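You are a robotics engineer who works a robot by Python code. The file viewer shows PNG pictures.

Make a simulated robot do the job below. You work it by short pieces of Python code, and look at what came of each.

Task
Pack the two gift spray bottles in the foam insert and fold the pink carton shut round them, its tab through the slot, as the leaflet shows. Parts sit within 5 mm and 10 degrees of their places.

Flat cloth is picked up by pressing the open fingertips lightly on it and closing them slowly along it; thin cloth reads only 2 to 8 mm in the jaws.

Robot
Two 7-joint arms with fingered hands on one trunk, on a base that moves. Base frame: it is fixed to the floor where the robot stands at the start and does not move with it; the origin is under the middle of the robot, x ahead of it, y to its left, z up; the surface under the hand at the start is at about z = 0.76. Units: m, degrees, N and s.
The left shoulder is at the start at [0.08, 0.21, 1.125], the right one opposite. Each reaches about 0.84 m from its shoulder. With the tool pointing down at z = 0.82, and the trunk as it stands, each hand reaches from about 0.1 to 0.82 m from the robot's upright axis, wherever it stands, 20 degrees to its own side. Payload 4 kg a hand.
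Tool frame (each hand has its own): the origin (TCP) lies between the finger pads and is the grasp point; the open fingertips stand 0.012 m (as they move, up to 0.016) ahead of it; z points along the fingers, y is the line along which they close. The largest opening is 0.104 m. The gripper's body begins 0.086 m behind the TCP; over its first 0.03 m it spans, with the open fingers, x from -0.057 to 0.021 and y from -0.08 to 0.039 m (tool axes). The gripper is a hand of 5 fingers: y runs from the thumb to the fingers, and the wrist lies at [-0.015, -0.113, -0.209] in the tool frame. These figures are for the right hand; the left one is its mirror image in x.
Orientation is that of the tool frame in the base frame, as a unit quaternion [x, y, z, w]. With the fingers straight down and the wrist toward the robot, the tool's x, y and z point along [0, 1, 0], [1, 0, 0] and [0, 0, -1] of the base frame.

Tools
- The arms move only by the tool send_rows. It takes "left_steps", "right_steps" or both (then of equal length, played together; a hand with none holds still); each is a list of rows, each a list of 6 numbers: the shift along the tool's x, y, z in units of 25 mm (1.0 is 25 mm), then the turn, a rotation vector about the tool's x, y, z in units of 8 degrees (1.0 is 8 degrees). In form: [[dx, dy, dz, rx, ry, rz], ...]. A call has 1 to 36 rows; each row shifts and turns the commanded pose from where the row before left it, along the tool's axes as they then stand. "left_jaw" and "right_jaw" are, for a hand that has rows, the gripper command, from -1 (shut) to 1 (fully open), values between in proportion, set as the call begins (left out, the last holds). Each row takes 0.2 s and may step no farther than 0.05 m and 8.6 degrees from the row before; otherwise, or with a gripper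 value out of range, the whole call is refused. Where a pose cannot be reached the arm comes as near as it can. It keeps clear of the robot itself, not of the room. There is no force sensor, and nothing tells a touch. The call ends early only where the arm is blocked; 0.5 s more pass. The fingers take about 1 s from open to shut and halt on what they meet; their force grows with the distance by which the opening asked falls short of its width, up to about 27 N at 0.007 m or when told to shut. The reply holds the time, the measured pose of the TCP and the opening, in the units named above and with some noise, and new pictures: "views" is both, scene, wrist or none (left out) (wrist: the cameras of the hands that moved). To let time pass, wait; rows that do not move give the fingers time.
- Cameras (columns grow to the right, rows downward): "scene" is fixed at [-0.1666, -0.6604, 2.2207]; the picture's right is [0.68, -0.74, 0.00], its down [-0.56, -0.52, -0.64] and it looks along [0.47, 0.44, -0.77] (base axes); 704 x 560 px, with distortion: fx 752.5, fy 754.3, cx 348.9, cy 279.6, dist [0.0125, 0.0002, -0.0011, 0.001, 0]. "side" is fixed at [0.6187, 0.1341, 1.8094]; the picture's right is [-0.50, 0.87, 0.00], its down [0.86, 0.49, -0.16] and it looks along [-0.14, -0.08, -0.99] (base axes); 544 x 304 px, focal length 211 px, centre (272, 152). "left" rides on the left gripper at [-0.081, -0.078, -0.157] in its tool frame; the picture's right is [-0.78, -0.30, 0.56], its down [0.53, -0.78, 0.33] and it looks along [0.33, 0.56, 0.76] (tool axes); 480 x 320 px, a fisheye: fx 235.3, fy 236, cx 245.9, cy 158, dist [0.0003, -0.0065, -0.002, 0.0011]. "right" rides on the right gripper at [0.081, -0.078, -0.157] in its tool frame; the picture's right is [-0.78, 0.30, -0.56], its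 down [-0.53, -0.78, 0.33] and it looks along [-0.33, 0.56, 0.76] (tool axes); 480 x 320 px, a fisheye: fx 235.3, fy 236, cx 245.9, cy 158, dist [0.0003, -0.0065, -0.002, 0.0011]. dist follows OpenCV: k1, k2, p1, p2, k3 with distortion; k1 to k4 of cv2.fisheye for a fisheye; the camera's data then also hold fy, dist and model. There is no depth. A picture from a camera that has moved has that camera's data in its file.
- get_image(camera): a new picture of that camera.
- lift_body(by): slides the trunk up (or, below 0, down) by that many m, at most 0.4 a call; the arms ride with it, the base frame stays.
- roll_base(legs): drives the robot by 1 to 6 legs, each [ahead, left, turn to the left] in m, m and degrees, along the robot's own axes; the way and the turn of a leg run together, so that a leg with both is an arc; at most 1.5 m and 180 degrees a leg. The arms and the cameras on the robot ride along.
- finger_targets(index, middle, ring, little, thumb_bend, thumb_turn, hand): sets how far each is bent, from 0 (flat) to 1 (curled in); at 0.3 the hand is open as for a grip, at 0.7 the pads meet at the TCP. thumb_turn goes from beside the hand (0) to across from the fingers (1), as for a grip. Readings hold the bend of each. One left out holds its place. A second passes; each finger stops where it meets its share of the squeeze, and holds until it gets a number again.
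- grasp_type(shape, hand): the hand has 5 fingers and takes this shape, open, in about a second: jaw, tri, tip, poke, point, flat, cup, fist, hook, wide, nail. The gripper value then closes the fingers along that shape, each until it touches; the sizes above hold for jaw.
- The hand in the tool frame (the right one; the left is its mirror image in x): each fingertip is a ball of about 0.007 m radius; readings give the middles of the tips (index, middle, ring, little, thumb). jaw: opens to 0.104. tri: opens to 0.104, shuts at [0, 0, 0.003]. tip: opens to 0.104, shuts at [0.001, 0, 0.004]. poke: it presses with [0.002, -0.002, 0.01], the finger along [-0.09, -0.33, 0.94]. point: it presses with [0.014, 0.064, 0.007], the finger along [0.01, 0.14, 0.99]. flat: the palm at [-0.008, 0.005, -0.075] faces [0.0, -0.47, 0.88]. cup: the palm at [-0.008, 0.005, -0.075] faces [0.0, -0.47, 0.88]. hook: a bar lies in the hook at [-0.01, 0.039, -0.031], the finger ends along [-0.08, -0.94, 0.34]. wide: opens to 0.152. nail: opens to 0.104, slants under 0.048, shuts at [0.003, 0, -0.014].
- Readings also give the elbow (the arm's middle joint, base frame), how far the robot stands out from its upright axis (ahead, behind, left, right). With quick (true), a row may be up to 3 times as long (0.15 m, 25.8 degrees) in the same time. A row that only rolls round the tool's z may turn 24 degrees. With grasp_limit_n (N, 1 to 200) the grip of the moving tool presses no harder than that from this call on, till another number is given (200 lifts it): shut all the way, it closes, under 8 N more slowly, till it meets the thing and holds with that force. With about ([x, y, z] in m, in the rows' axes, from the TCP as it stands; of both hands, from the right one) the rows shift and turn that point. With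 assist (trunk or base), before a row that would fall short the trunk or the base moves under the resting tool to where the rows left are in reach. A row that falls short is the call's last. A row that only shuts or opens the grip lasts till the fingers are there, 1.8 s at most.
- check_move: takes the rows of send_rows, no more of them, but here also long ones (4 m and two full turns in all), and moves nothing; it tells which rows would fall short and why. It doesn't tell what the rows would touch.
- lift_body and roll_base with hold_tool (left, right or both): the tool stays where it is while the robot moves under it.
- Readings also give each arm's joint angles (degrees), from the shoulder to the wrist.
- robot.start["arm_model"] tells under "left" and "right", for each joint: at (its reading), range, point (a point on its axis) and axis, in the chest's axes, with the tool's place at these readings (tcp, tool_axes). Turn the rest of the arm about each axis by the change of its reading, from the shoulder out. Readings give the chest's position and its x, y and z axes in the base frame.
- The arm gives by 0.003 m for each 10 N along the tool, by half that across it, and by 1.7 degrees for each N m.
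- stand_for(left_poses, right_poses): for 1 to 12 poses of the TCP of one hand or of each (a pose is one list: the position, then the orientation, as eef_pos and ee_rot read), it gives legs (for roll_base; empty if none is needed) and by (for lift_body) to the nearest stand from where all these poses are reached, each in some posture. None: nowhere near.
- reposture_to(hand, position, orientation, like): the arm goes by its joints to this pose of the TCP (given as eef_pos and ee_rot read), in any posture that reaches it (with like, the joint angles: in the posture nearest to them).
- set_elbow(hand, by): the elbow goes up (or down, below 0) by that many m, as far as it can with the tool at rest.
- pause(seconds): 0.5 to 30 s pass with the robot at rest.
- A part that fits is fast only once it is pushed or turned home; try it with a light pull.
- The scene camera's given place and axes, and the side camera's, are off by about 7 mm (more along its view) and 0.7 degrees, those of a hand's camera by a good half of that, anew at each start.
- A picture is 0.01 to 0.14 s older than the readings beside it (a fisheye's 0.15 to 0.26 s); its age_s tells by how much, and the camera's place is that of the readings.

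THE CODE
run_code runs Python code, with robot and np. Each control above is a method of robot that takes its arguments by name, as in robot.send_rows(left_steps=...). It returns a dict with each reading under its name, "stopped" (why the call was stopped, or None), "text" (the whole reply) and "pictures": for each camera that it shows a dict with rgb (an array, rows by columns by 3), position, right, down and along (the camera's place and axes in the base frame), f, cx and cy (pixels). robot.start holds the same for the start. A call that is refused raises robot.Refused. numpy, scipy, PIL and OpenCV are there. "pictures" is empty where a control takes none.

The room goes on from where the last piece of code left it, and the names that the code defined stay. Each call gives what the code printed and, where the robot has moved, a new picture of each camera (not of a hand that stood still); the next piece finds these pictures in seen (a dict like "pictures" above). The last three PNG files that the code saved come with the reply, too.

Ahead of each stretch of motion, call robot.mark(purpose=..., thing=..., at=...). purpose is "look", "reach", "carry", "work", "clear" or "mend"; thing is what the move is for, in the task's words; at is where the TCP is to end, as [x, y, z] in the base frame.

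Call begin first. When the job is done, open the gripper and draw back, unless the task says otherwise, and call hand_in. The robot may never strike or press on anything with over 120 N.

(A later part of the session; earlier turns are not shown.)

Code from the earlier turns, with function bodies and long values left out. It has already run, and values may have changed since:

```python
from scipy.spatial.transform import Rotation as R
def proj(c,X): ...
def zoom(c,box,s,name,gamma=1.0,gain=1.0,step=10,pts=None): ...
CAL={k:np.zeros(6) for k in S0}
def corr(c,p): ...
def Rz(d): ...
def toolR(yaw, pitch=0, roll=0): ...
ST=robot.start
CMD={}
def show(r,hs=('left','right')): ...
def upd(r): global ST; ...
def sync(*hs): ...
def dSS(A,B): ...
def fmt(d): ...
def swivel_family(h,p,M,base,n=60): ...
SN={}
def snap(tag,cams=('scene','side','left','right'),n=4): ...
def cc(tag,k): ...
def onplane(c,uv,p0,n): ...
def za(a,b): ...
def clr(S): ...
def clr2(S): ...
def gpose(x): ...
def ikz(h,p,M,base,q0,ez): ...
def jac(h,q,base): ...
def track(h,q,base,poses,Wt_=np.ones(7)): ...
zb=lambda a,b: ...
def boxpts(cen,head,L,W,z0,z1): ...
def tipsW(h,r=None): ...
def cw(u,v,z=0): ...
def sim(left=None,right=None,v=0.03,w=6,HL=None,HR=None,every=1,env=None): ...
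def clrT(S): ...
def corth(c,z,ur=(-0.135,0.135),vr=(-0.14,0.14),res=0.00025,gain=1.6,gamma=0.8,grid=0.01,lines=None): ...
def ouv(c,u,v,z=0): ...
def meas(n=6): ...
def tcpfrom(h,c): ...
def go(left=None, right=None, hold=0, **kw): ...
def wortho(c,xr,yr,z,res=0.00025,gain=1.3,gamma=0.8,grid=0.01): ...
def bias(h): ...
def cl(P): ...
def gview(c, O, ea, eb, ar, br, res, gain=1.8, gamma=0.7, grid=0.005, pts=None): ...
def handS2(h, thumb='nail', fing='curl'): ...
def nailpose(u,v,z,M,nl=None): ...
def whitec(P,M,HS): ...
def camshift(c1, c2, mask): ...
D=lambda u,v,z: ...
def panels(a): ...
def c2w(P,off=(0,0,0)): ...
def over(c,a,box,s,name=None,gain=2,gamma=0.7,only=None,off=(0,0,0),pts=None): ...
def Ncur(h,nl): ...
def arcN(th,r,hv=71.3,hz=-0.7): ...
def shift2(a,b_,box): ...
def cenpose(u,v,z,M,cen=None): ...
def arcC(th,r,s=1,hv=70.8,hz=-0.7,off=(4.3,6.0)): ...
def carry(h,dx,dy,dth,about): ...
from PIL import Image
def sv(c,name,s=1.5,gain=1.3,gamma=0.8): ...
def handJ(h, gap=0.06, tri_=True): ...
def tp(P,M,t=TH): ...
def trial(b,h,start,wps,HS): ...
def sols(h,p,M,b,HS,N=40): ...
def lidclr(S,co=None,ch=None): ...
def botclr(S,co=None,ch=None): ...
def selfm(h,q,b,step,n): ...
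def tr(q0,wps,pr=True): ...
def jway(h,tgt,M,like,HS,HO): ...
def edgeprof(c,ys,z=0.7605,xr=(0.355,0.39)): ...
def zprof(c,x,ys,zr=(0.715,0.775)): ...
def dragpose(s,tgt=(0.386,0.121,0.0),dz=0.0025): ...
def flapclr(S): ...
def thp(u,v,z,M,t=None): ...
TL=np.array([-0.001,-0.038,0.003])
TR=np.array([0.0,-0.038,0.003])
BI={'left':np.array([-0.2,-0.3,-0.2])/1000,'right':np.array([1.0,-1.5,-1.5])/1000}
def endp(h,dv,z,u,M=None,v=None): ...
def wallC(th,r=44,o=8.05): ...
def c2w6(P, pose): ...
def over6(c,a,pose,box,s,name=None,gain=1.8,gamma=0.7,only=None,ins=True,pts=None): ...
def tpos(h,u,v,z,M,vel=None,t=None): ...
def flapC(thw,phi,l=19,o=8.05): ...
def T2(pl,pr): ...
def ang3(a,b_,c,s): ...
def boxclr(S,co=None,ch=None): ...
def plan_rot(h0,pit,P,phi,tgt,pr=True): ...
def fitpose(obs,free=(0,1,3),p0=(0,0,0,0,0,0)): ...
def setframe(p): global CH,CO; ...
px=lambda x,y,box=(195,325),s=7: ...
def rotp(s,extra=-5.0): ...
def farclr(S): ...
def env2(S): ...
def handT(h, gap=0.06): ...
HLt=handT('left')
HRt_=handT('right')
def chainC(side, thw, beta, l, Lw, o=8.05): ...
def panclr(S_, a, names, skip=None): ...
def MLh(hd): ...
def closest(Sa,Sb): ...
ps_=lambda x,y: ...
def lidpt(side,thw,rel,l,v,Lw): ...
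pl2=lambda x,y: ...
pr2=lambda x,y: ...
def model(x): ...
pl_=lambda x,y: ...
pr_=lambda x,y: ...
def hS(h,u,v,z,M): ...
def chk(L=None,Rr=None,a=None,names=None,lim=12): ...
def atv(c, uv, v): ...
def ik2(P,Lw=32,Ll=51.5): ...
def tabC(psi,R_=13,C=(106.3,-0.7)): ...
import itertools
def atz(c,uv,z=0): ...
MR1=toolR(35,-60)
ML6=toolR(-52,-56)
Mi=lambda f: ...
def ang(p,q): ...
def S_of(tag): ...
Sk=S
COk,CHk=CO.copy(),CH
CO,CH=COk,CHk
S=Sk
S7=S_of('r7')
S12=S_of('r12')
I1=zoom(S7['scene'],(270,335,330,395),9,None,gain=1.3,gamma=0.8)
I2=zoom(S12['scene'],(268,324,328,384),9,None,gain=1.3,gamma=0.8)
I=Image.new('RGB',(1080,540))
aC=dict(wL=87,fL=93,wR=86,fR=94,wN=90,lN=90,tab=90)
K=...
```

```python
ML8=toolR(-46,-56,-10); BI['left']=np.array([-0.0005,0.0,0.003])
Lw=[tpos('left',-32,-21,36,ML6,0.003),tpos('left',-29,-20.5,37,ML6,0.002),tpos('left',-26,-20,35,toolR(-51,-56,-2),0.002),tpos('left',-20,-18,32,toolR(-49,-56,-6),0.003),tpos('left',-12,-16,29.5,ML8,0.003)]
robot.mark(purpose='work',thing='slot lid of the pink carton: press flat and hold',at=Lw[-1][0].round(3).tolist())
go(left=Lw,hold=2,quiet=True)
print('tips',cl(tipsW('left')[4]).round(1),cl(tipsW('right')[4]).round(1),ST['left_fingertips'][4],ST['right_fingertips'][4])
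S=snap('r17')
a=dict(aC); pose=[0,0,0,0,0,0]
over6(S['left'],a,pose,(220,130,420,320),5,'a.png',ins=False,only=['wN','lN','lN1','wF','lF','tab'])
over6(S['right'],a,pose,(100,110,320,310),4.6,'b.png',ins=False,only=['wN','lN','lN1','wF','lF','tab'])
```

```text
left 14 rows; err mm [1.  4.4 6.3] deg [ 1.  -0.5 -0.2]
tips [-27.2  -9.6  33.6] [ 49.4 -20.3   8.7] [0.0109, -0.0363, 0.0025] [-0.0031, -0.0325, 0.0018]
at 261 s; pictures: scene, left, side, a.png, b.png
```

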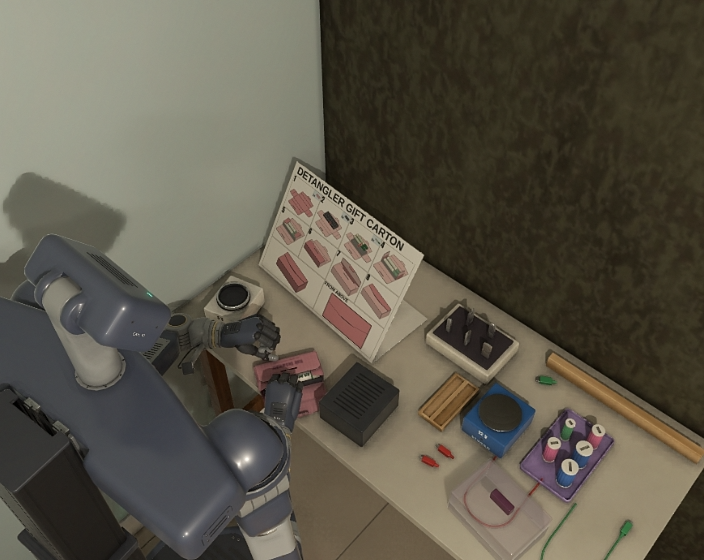

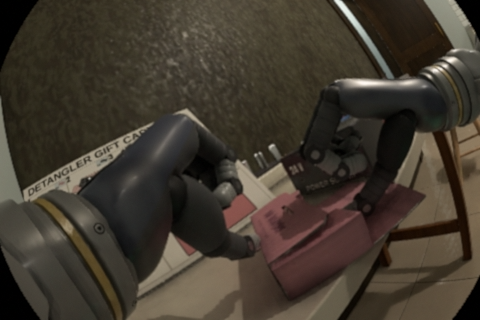

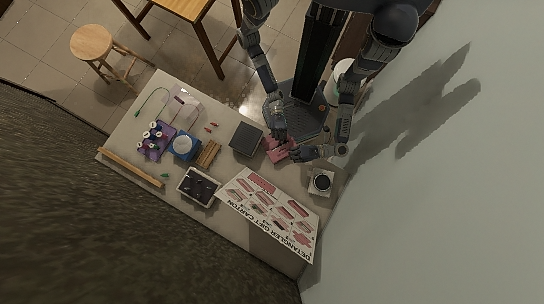

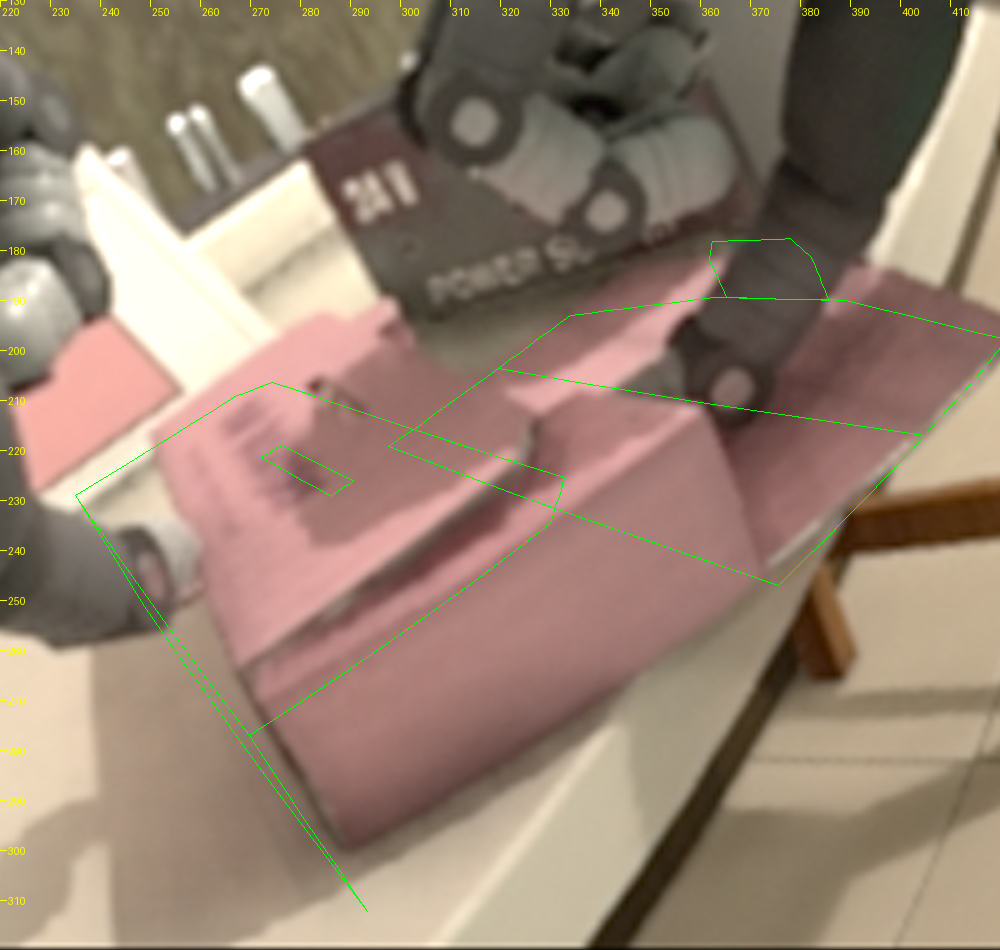

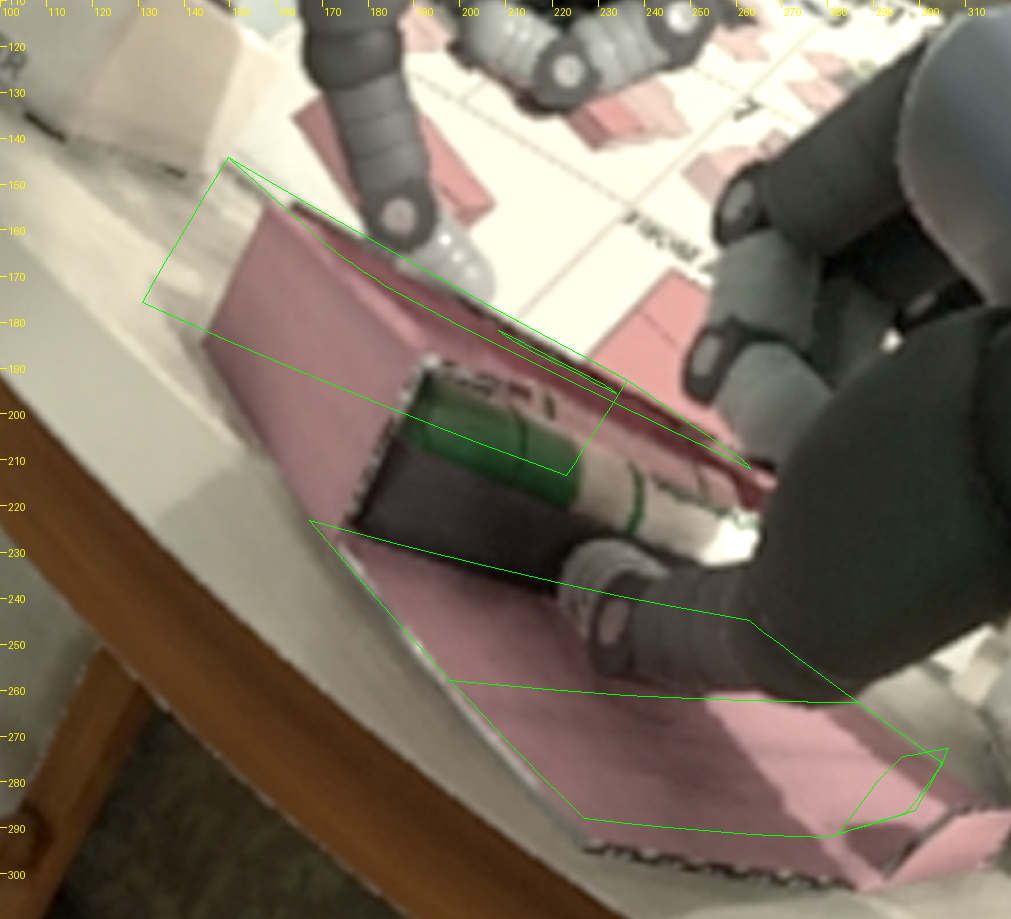

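```python
F=dict(hingeN=((267.5,263.5),(163,154)),baseN=((289,299.5),(144,184)),ewN=((272,270),(158,155)),ewF=((359.5,211),(193,188)),baseF=((373,244),(173,226)),lidF=((424,193),(227,294)),c44=((325,221),(200,180)))
for k,(a_,b_) in F.items(): print(k,T2(a_,b_))
c=S['scene']; p=proj(c,cw(.02,0,0)); box=(p[0]-55,p[1]-55,p[0]+55,p[1]+50)
over6(c,dict(aC,lN=82),[13,3,0,-7,0,0],np.array(box),9,'c.png',ins=False,only=['lN','wF','lF','fL','fR'],gain=1.3,gamma=0.8)
```

```text
hingeN (array([-31.4, -56.1,  31.2]), array([0.7, 1.6]), array([ 1.1, -0.7]))
baseN (array([-32.4, -56.4,  -1.4]), array([0.4, 0.9]), array([ 0.7, -0.3]))
ewN (array([-31.4, -60.3,  27.9]), array([0.5, 1.1]), array([ 0.8, -0.5]))
ewF (array([ 36.1, -68.7,  28.7]), array([0.5, 1.1]), array([ 1.1, -0.7]))
baseF (array([ 36.8, -67. ,  -0.7]), array([0.2, 0.3]), array([ 0.4, -0.2]))
lidF (array([ 98.7, -73.5,  -0.1]), array([1.2, 1.8]), array([ 3.2, -2.1]))
c44 (array([ 18.2, -50.2,  31.7]), array([-0.3, -0.6]), array([-0.5,  0.4]))
at 261 s; pictures: c.png
```

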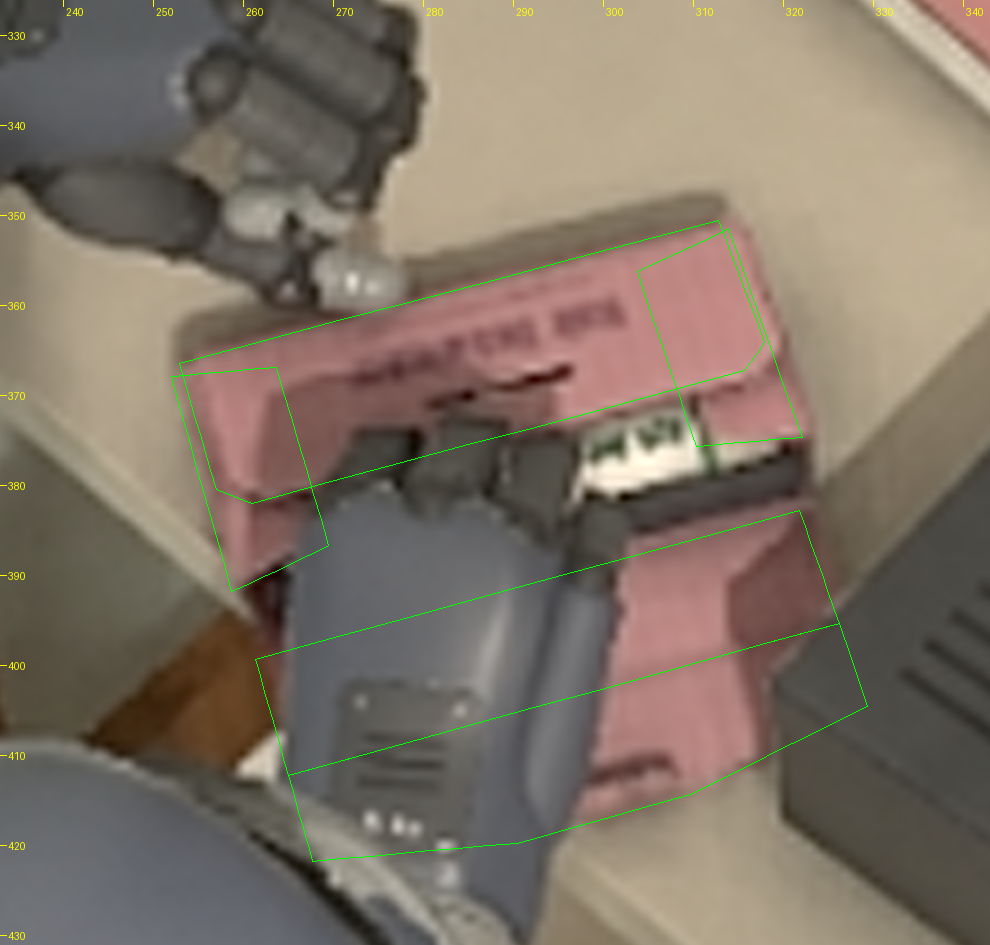

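```python
pz=fitpose([(S['scene'],[33.3,-73.5,29],(258.8,391.5)),(S['scene'],[-33.3,-73.5,29],(252.2,367.5)),(S['scene'],[35.2,71.2,0],(323,382.3)),(S['scene'],[-35,71,31],(313.3,350.3)),(S['scene'],[33.3,73,29],(323,374)),(S['scene'],[0,-19,35],(280.5,371)),(S['scene'],[0,19,35],(296.5,367))],p0=(13,4,0,-7,0,0))
setframe(pz)
for k,(a_,b_) in F.items(): print(k,T2(a_,b_)[0])
print('corner',cw(.0952,.071),'tab',cw(.106,0),'R corner',cw(.0952,-.071),cw(.088,-.045),cw(-.015,-.01))
print('tips',cl(tipsW('left')[4]).round(1),cl(tipsW('right')[4]).round(1))
for h in('left','right'): p,M=CMD[h]; print(h,'cmd tip',cl(p+M@(TL if h=='left' else TR)+BI[h]).round(1))
```

```text
fit [12.5  5.   0.  -7.   0.   0. ] res [ 0.9 -0.2  0.8 -0.1 -0.3 -0.2  0.4 -0.1 -0.1  0.2 -0.9  0.4 -0.7  0.1]
CO [0.4374 0.0879 0.    ] CH -120.03
hingeN [-36.1 -66.1  31.2]
baseN [-37.1 -66.5  -1.4]
ewN [-35.6 -70.2  27.9]
ewF [ 32.5 -70.3  28.7]
baseF [ 32.9 -68.5  -0.7]
lidF [ 95.2 -67.4  -0.1]
c44 [ 12.5 -54.1  31.7]
corner [ 0.45120191 -0.03007957  0.76227959] tab [ 0.38432968 -0.00389283  0.76227959] R corner [0.32826859 0.04099363 0.76227959] [0.35438122 0.03421347 0.76227959] [0.43623478 0.10586536 0.76227959]
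tips [-37.6 -19.3  33.6] [ 39.7 -20.7   8.7]
left cmd tip [-21.7 -23.9  29.5]
right cmd tip [ 38.7 -23.5  -1. ]
at 261 s; pictures: none, as the robot has not moved
```

```python
def rd(): print('L',cl(tipsW('left')[4]).round(1),np.round(ST['left_fingertips'][4],4),'R',cl(tipsW('right')[4]).round(1),np.round(ST['right_fingertips'][4],4))
Lw=[tpos('left',-30,-22,33,ML8,0.004),tpos('left',-33,-21,37.5,ML8,0.002)]
go(left=Lw,hold=1,quiet=True); rd()
S=snap('r18')
zoom(S['left'],(220,160,400,310),5.8,'a.png',gain=1.8,gamma=0.7)
zoom(S['right'],(130,130,290,250),6.5,'b.png',gain=1.8,gamma=0.7)
```

```text
left 7 rows; err mm [0.5 0.5 3.8] deg [ 0.2 -0.2 -0.4]
L [-38.9 -19.   36.5] [ 0.0039 -0.0395  0.0031] R [ 39.7 -21.    7.8] [-0.0024 -0.0334  0.002 ]
at 263 s; pictures: scene, left, side, a.png, b.png
```

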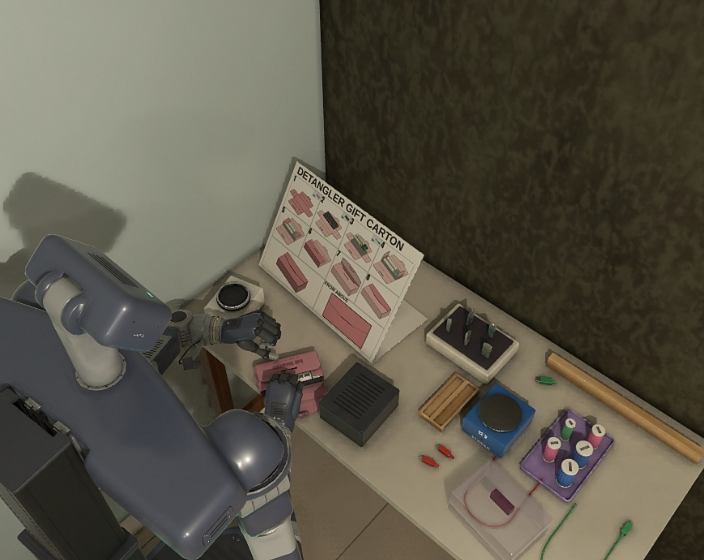

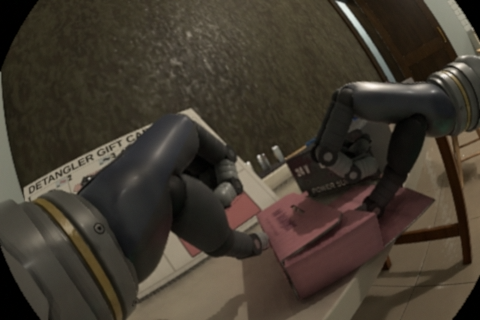

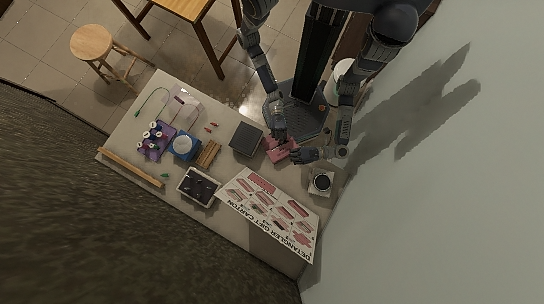

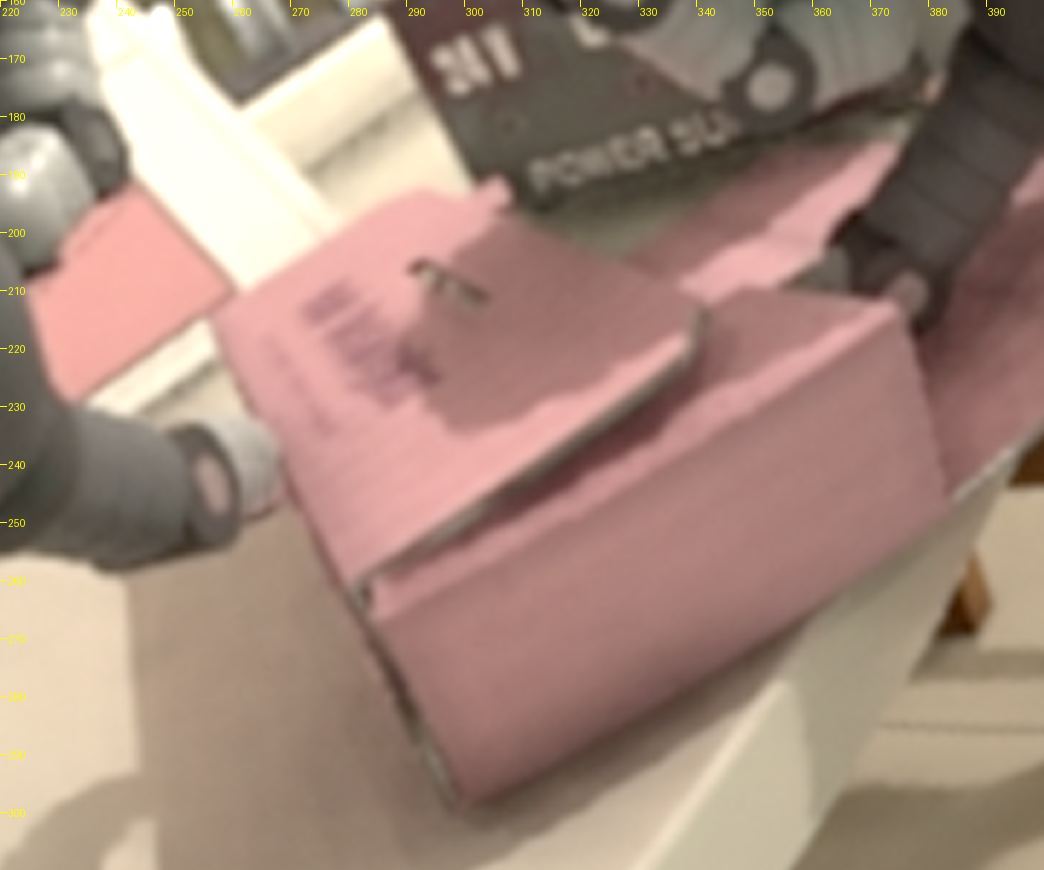

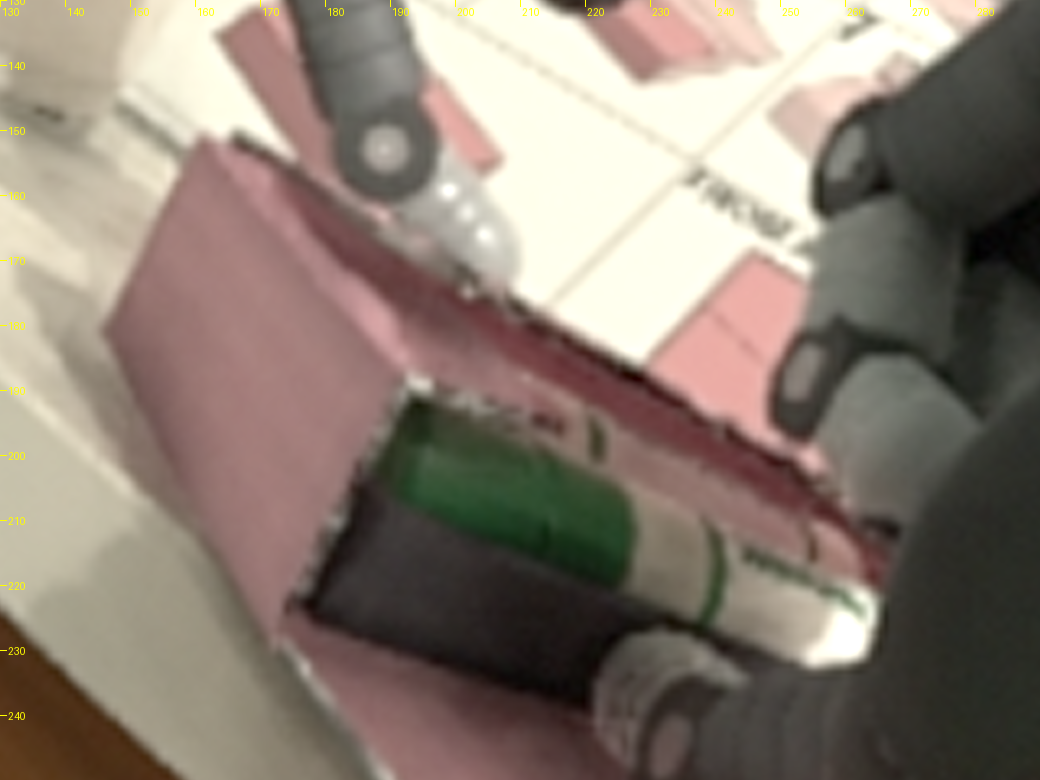

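```python
def rotv(a,M): return R.from_rotvec(np.radians(a)*(Rz(CH)@[0,1,0])).as_matrix()@M
for a_ in(0,20,30,40):
    chk((-34,-21,35,rotv(a_,ML8)),(38.7,-23.5,2,MR1),aC)
chk((-24,-20,33,rotv(20,ML8)),(38.7,-23.5,2,MR1),aC)
chk((-12,-18,30,ML8),(38.7,-23.5,2,MR1),aC)
Lw=[tpos('left',-34,-21,33.5,rotv(3,ML8),0.002),tpos('left',-33,-21,34.5,rotv(18,ML8),0.002),tpos('left',-31.5,-21,35,rotv(33,ML8),0.002)]
q=sim(Lw,None,HL=HLt,HR=HRt_)
```

```text
l {'wN': 1.8, 'lN': 1.8} {'table': 28, 'lid': 28, 'box': -6} | r {'wF': -1.2, 'lF': 6.0, 'base': 8.4} {'table': -5, 'lid': -3, 'box': -2, 'far': -5} | hands (np.float64(0.046), array([-33., -24.,  90.]), array([ 28., -27.,  79.]))
l {'wN': 2.6, 'lN': 2.6} {'table': 28, 'lid': 28, 'box': -6} | r {'wF': -1.2, 'lF': 6.0, 'base': 8.4} {'table': -5, 'lid': -3, 'box': -2, 'far': -5} | hands (np.float64(0.025), array([-11., -19.,  93.]), array([ 28., -27.,  79.]))
l {'wN': 2.9, 'lN': 2.9} {'table': 28, 'lid': 28, 'box': -7} | r {'wF': -1.2, 'lF': 6.0, 'base': 8.4} {'table': -5, 'lid': -3, 'box': -2, 'far': -5} | hands (np.float64(0.014), array([  4., -14.,  94.]), array([ 28., -27.,  79.]))
l {'wN': 3.2, 'lN': 3.2} {'table': 28, 'lid': 28, 'box': -7} | r {'wF': -1.2, 'lF': 6.0, 'base': 8.4} {'table': -5, 'lid': -3, 'box': -2, 'far': -5} | hands (np.float64(0.003), array([19., -9., 91.]), array([ 35., -12.,  79.]))
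l {'fR': 8.8, 'wN': 3.0, 'lN': 0.4} {'table': 26, 'lid': 26, 'box': -16} | r {'wF': -1.2, 'lF': 6.0, 'base': 8.4} {'table': -5, 'lid': -3, 'box': -2, 'far': -5} | hands (np.float64(0.016), array([ -1., -18.,  91.]), array([ 28., -27.,  79.]))
l {'fR': 5.7, 'wN': 6.4, 'lN': -4.3} {'table': 23, 'lid': 23, 'box': -19} | r {'wF': -1.2, 'lF': 6.0, 'base': 8.4} {'table': -5, 'lid': -3, 'box': -2, 'far': -5} | hands (np.float64(0.024), array([-11., -21.,  85.]), array([ 28., -27.,  79.]))
left q [   8.   -5.    1.   89.   82.  -67. -116.] err 0.0 elbow [0.012 0.198 0.906] {'wy': 0.08, 'white': 0.031, 'table': 0.023}
right q [-72. -15.  21.  77.  39.  39. -29.] err 0.0 elbow [ 0.069 -0.302  0.919] {'power': 0.031, 'table': -0.009}
13 rows; between arms 0.009 at end 0.009
at 263 s; pictures: none, as the robot has not moved
```

```python
Lw=[tpos('left',-34,-21,33.5,rotv(3,ML8),0.002),tpos('left',-33.5,-21,34.3,rotv(16,ML8),0.002),tpos('left',-32,-21,35,rotv(28,ML8),0.002),tpos('left',-28.5,-21,35,rotv(28,ML8),0.002)]
go(left=Lw,hold=1,quiet=True); rd()
S=snap('r19')
zoom(S['left'],(220,150,420,310),5.2,'a.png',gain=1.8,gamma=0.7)
zoom(S['right'],(130,130,290,250),6.5,'b.png',gain=1.8,gamma=0.7)
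```

```text
left 15 rows; err mm [0.8 0.2 3. ] deg [ 0.4 -0.1 -0.3]
L [-35.6 -17.6  35.2] [ 0.005  -0.0399  0.0041] R [ 39.5 -20.9   7.8] [-0.0024 -0.0334  0.002 ]
at 266 s; pictures: scene, left, side, a.png, b.png
```

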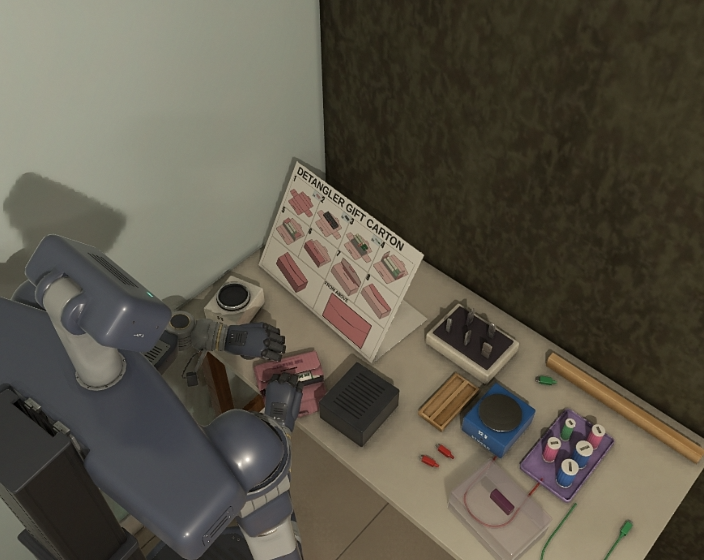

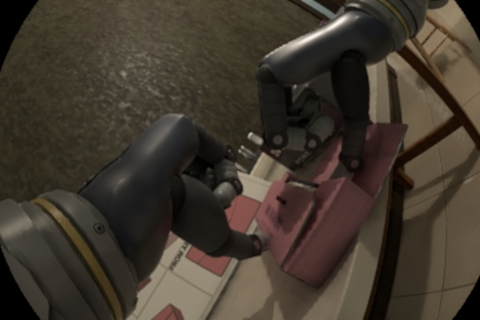

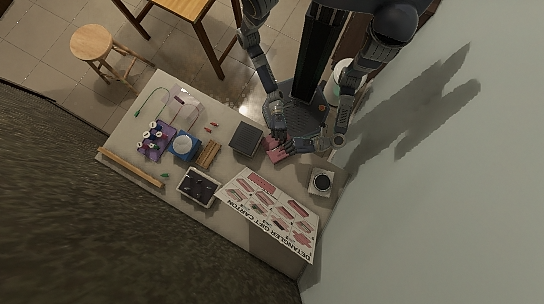

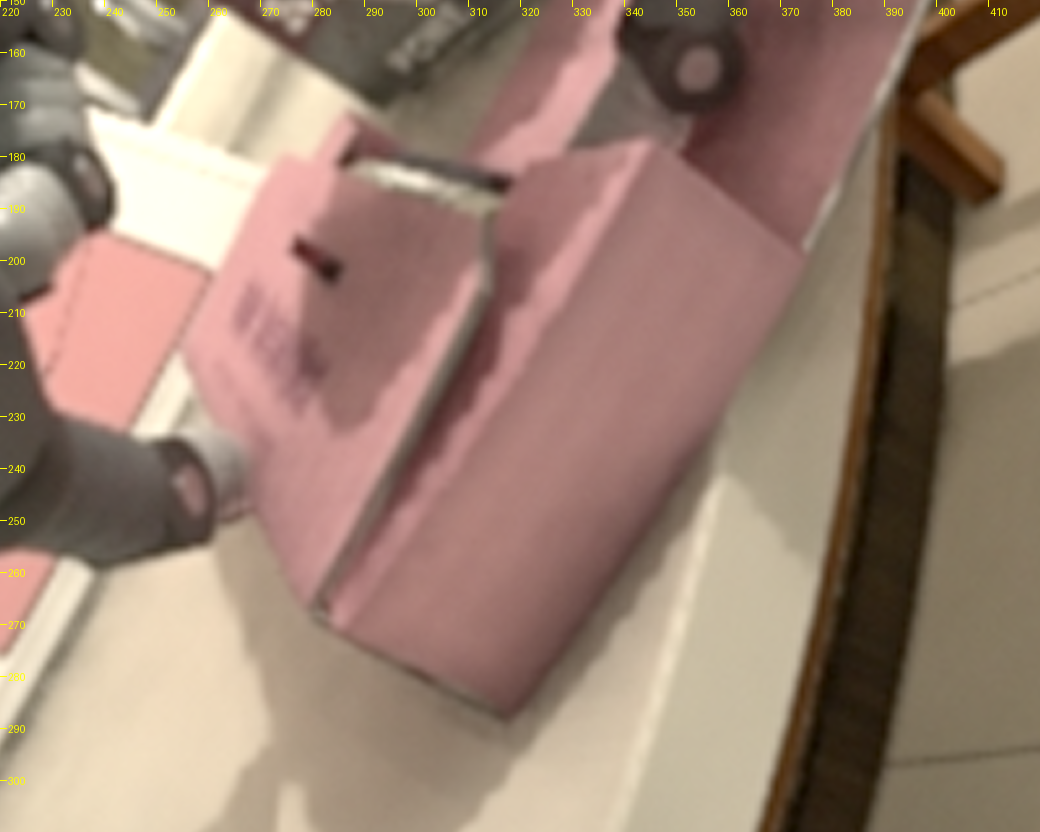

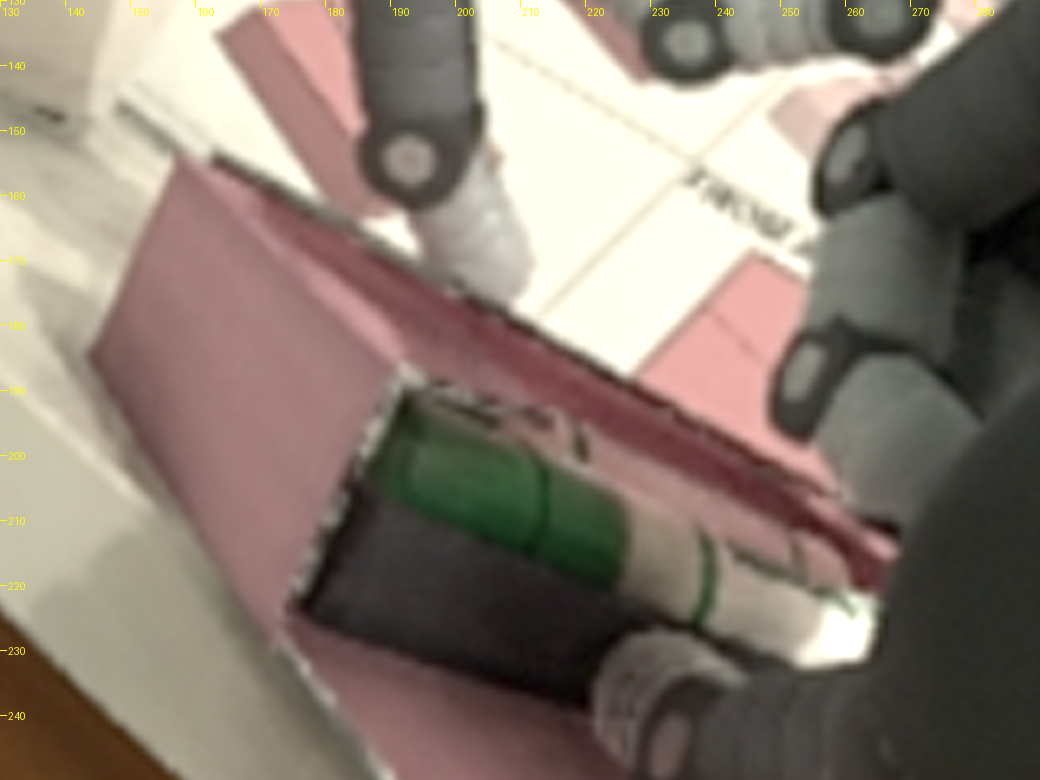

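```python
print('ball',T2((261.5,240),(203.5,169.5)))
print('hinge-',T2((280,267.5),(163,153.5)),'baseN',T2((317,288),(144,184.5)),'ewF',T2((345,177),(192.5,188)),'baseF',T2((374.5,199),(173,227)))
print('hinge+',atz(S['left'],(254.5,216),31.5),atz(S['left'],(280,267.5),31.5),atz(S['left'],(266,242),31.5))
print(proj(S['left'],tipsW('left')[4]),proj(S['right'],tipsW('left')[4]))
```

```text
ball (array([-33.7, -20.9,  37.5]), array([0.4, 0.4]), array([ 0.4, -0.3]))
hinge- (array([-34.3, -67.2,  31.3]), array([0.7, 0.6]), array([ 0.6, -0.3])) baseN (array([-35.9, -66.5,  -1.4]), array([0.8, 0.7]), array([ 0.7, -0.4])) ewF (array([ 33.5, -71.1,  28.5]), array([0.9, 0.7]), array([ 0.9, -0.6])) baseF (array([ 34.3, -68.7,  -0.7]), array([0.6, 0.4]), array([ 0.7, -0.4]))
hinge+ [-31.9  81.7  31.5] [-34.4 -66.3  31.5] [-34.6 -13.4  31.5]
[262.44326451 242.36232321] [203.98589216 171.82757985]
at 266 s; pictures: none, as the robot has not moved
```

```python
Lw=[tpos('left',-44,-21,34,rotv(16,ML8),0.004),tpos('left',-55,-20,35,rotv(6,ML8),0.004),tpos('left',-55,-19,44,ML8,0.004),tpos('left',-47,-19,46,ML8,0.004)]
robot.mark(purpose='reach',thing='slot lid of the pink carton, from above',at=Lw[-1][0].round(3).tolist())
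go(left=Lw,hold=1,quiet=True); rd()
S=snap('r20')
zoom(S['left'],(220,160,420,320),5.2,'a.png',gain=1.8,gamma=0.7)
zoom(S['right'],(130,120,290,250),6.5,'b.png',gain=1.8,gamma=0.7)
```

```text
left 18 rows; err mm [-0.6 -1.6  3. ] deg [ 0.   0.3 -0.5]
L [-46.1 -18.1  45.7] [-0.0005 -0.0382  0.0032] R [ 37.5 -19.6   6.5] [-0.0017 -0.032   0.0032]
at 270 s; pictures: scene, left, side, a.png, b.png
```

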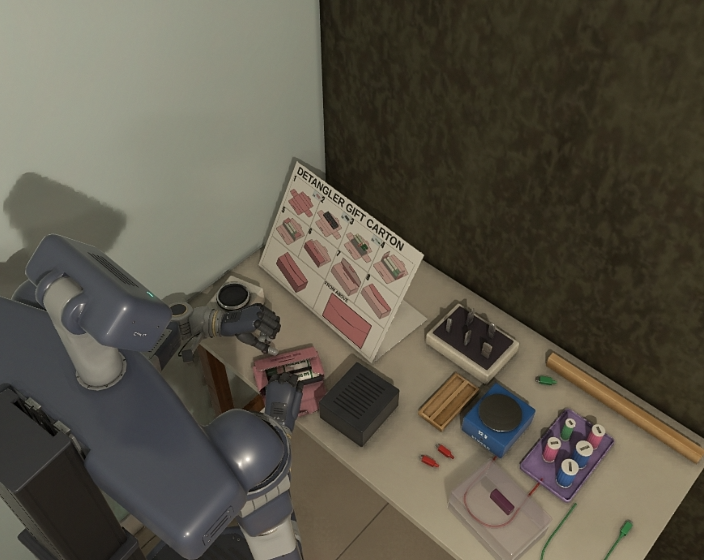

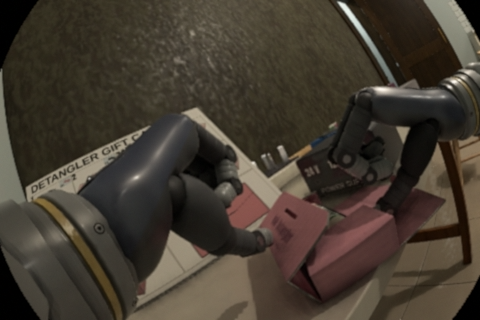

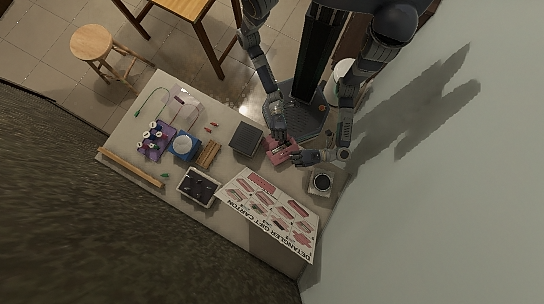

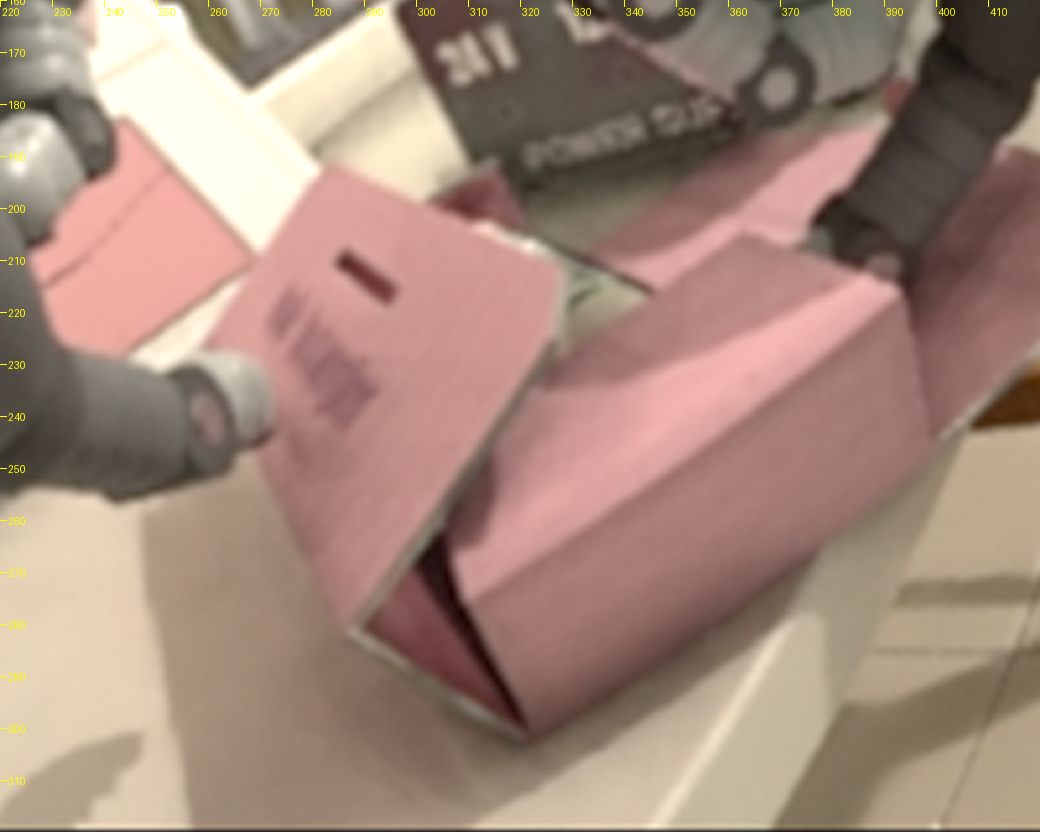

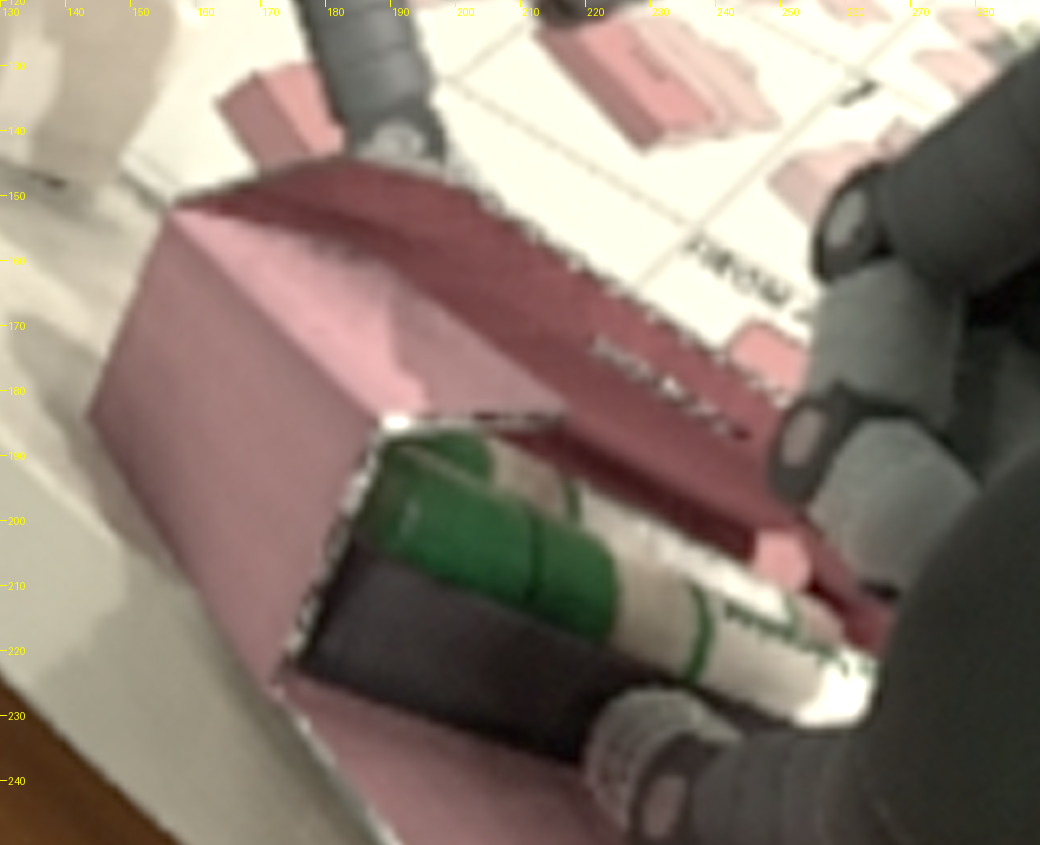

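```python
H_,B_,C_=[atv(S['left'],x,-67.5) for x in((287.5,281.5),(321.5,302.5),(327.5,224))]
print(H_,B_,C_,'wall',180-ang(B_,H_),'lid abs',180-ang(H_,C_),np.linalg.norm(H_-B_).round(1),np.linalg.norm(C_-H_).round(1))
print('c44',T2((327.5,224),(184,144)),'baseN',T2((321.5,302.5),(144,184)),'baseF',T2((399.5,245),(172.5,225.5)),'ewF',T2((393,215),(190,185)))
```

```text
[-48.6 -67.5  30.2] [-36.2 -67.5  -0.3] [ -9.7 -67.5  50.6] wall 67.9 lid abs 152.3 32.9 43.9
c44 (array([-10. , -68. ,  48.9]), array([0.9, 2.6]), array([ 1.9, -1.2])) baseN (array([-36.2, -66.9,  -1.5]), array([0.3, 0.6]), array([ 0.5, -0.2])) baseF (array([ 33.9, -69.5,   0.1]), array([0.5, 0.9]), array([ 1.1, -0.5])) ewF (array([ 33.4, -74.2,  29. ]), array([0.4, 1. ]), array([ 1.1, -0.6]))
at 270 s; pictures: none, as the robot has not moved
```

```python
Lw=[tpos('left',-44.5,-19,39,ML8,0.004),tpos('left',-42,-20,34.5,ML8,0.003),tpos('left',-37,-20.5,32.5,ML8,0.003),tpos('left',-30,-21,32,ML8,0.004),tpos('left',-22,-21,32,ML8,0.004)]
robot.mark(purpose='work',thing='slot lid of the pink carton: press flat and hold',at=Lw[-1][0].round(3).tolist())
go(left=Lw,hold=1,quiet=True); rd()
S=snap('r21')
zoom(S['left'],(220,160,420,320),5.2,'a.png',gain=1.8,gamma=0.7)
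zoom(S['right'],(130,120,290,250),6.5,'b.png',gain=1.8,gamma=0.7)
```

```text
left 11 rows; err mm [2.1 1.1 5.4] deg [ 0.1  0.  -0.5]
L [-26.1 -15.9  38. ] [ 0.0015 -0.0335  0.0028] R [ 37.5 -19.6   6.6] [-0.0017 -0.032   0.0032]
at 273 s; pictures: scene, left, side, a.png, b.png
```

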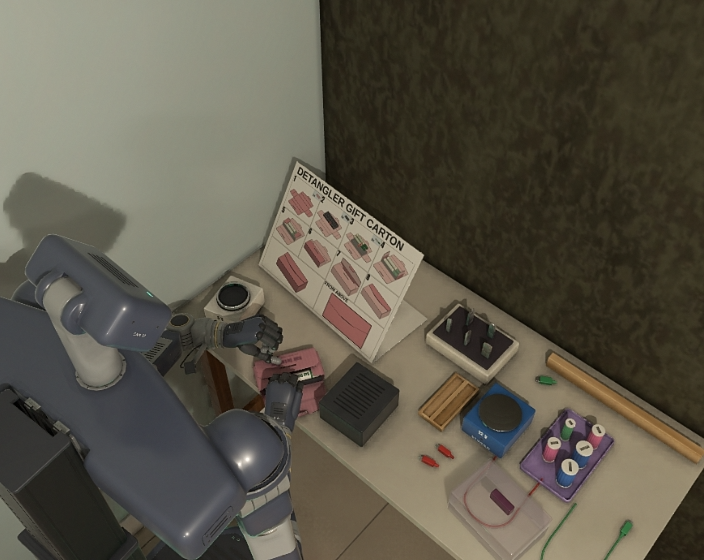

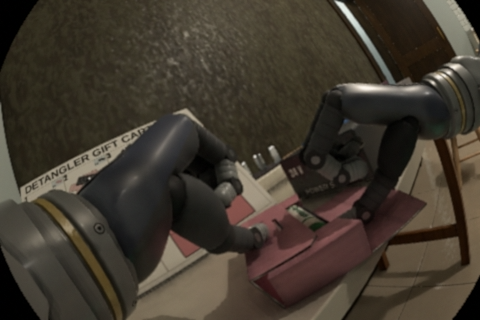

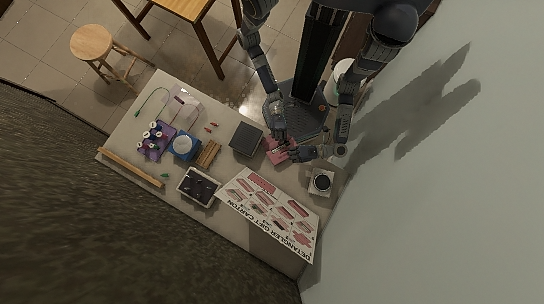

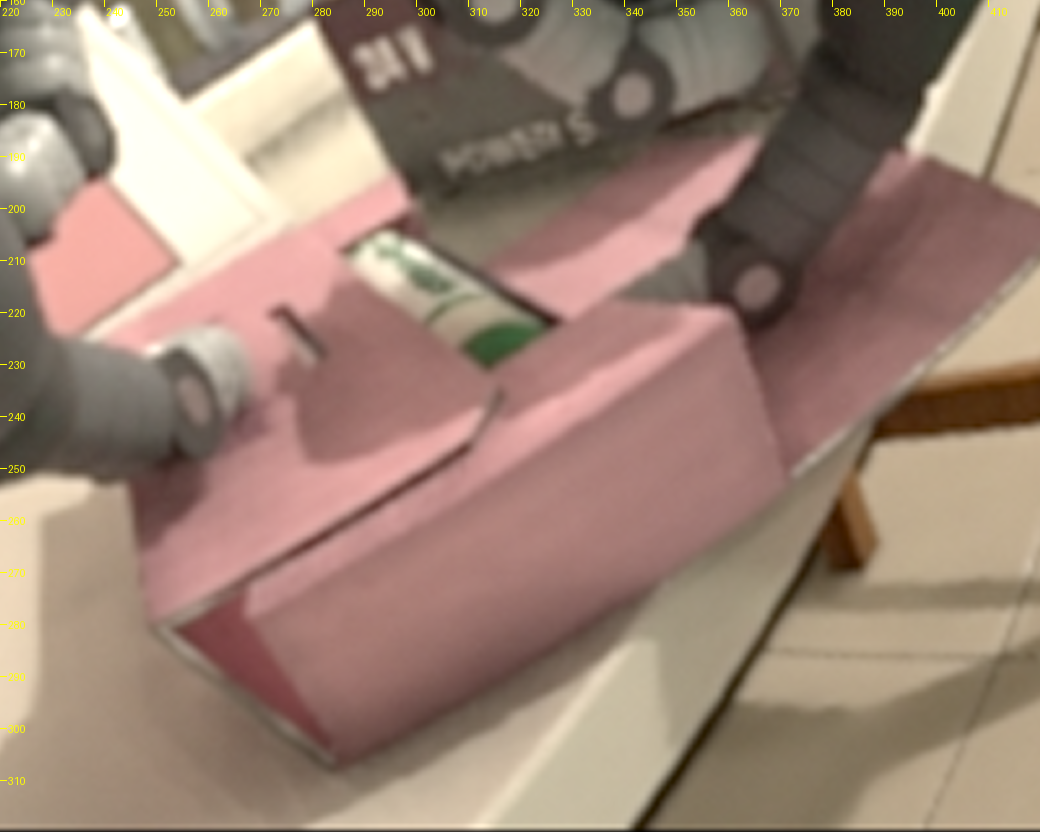

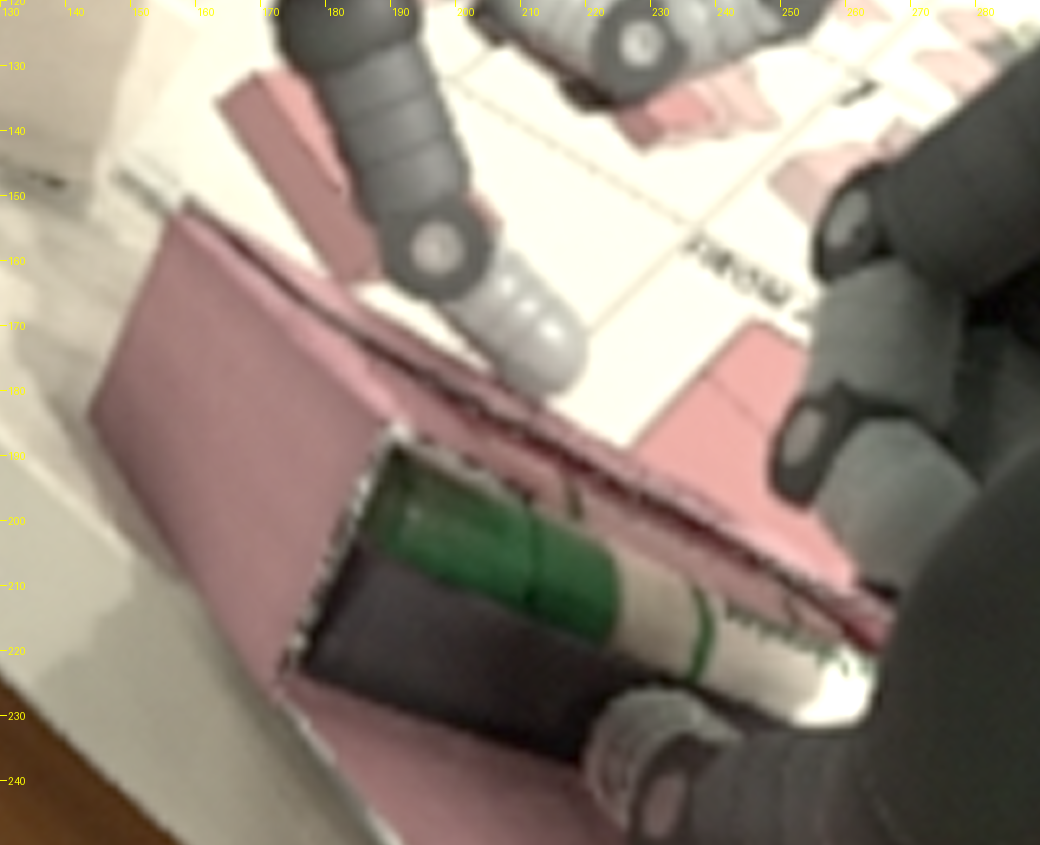

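```python
for tag,uv in[('r17',(260.5,242)),('r18',(269,241)),('r19',(266,242))]:
    c_=corr(SN[tag]['left'],CAL['left']); st=SN[tag]['st']; b=cl(tipsW('left',st)[4]); o=cl(c_['position'])
    e=atz(c_,uv,31.8); d=np.array([e[0]-o[0],e[2]-o[2]]); d/=np.linalg.norm(d); off=(np.array([e[0]-b[0],e[2]-b[2]]))@np.array([-d[1],d[0]])
    print(tag,'ball',b.round(1),'cam',o.round(0),'edge',e,'view elev',round(np.degrees(np.arctan2(-d[1],-d[0]))),'offset',round(off,1))
H_,B_,C_=[atv(S['left'],x,-67.5) for x in((249,280.5),(284.5,307.5),(310,246))]
print(H_,B_,C_,'wall',180-ang(B_,H_),'lid abs',180-ang(H_,C_),np.linalg.norm(H_-B_).round(1),np.linalg.norm(C_-H_).round(1))
zoom(S_of('r20')['left'],(235,215,285,265),14,'a.png',gain=1.8,gamma=0.7,step=5)
zoom(S['right'],(180,140,235,195),14,'b.png',gain=1.5,gamma=0.9,step=5)
zoom(S_of('r7')['left'],(305,185,365,235),14,'c.png',gain=2.2,gamma=0.8,step=5)
```

```text
r17 ball [-37.6 -19.3  33.6] cam [ -27. -204.   98.] edge [-34.5 -22.3  31.8] view elev 83 offset 3.3
r18 ball [-38.9 -19.   36.5] cam [ -34. -201.  102.] edge [-33.3 -14.3  31.8] view elev 90 offset 5.6
r19 ball [-35.6 -17.6  35.2] cam [   1. -200.   92.] edge [-34.5 -14.3  31.8] view elev 60 offset 2.6
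[-46.9 -67.5  31.9] [-37.6 -67.5   0.2] [ -4.1 -67.5  31.7] wall 73.6 lid abs 180.3 33.0 42.8
at 273 s; pictures: a.png, b.png, c.png
```

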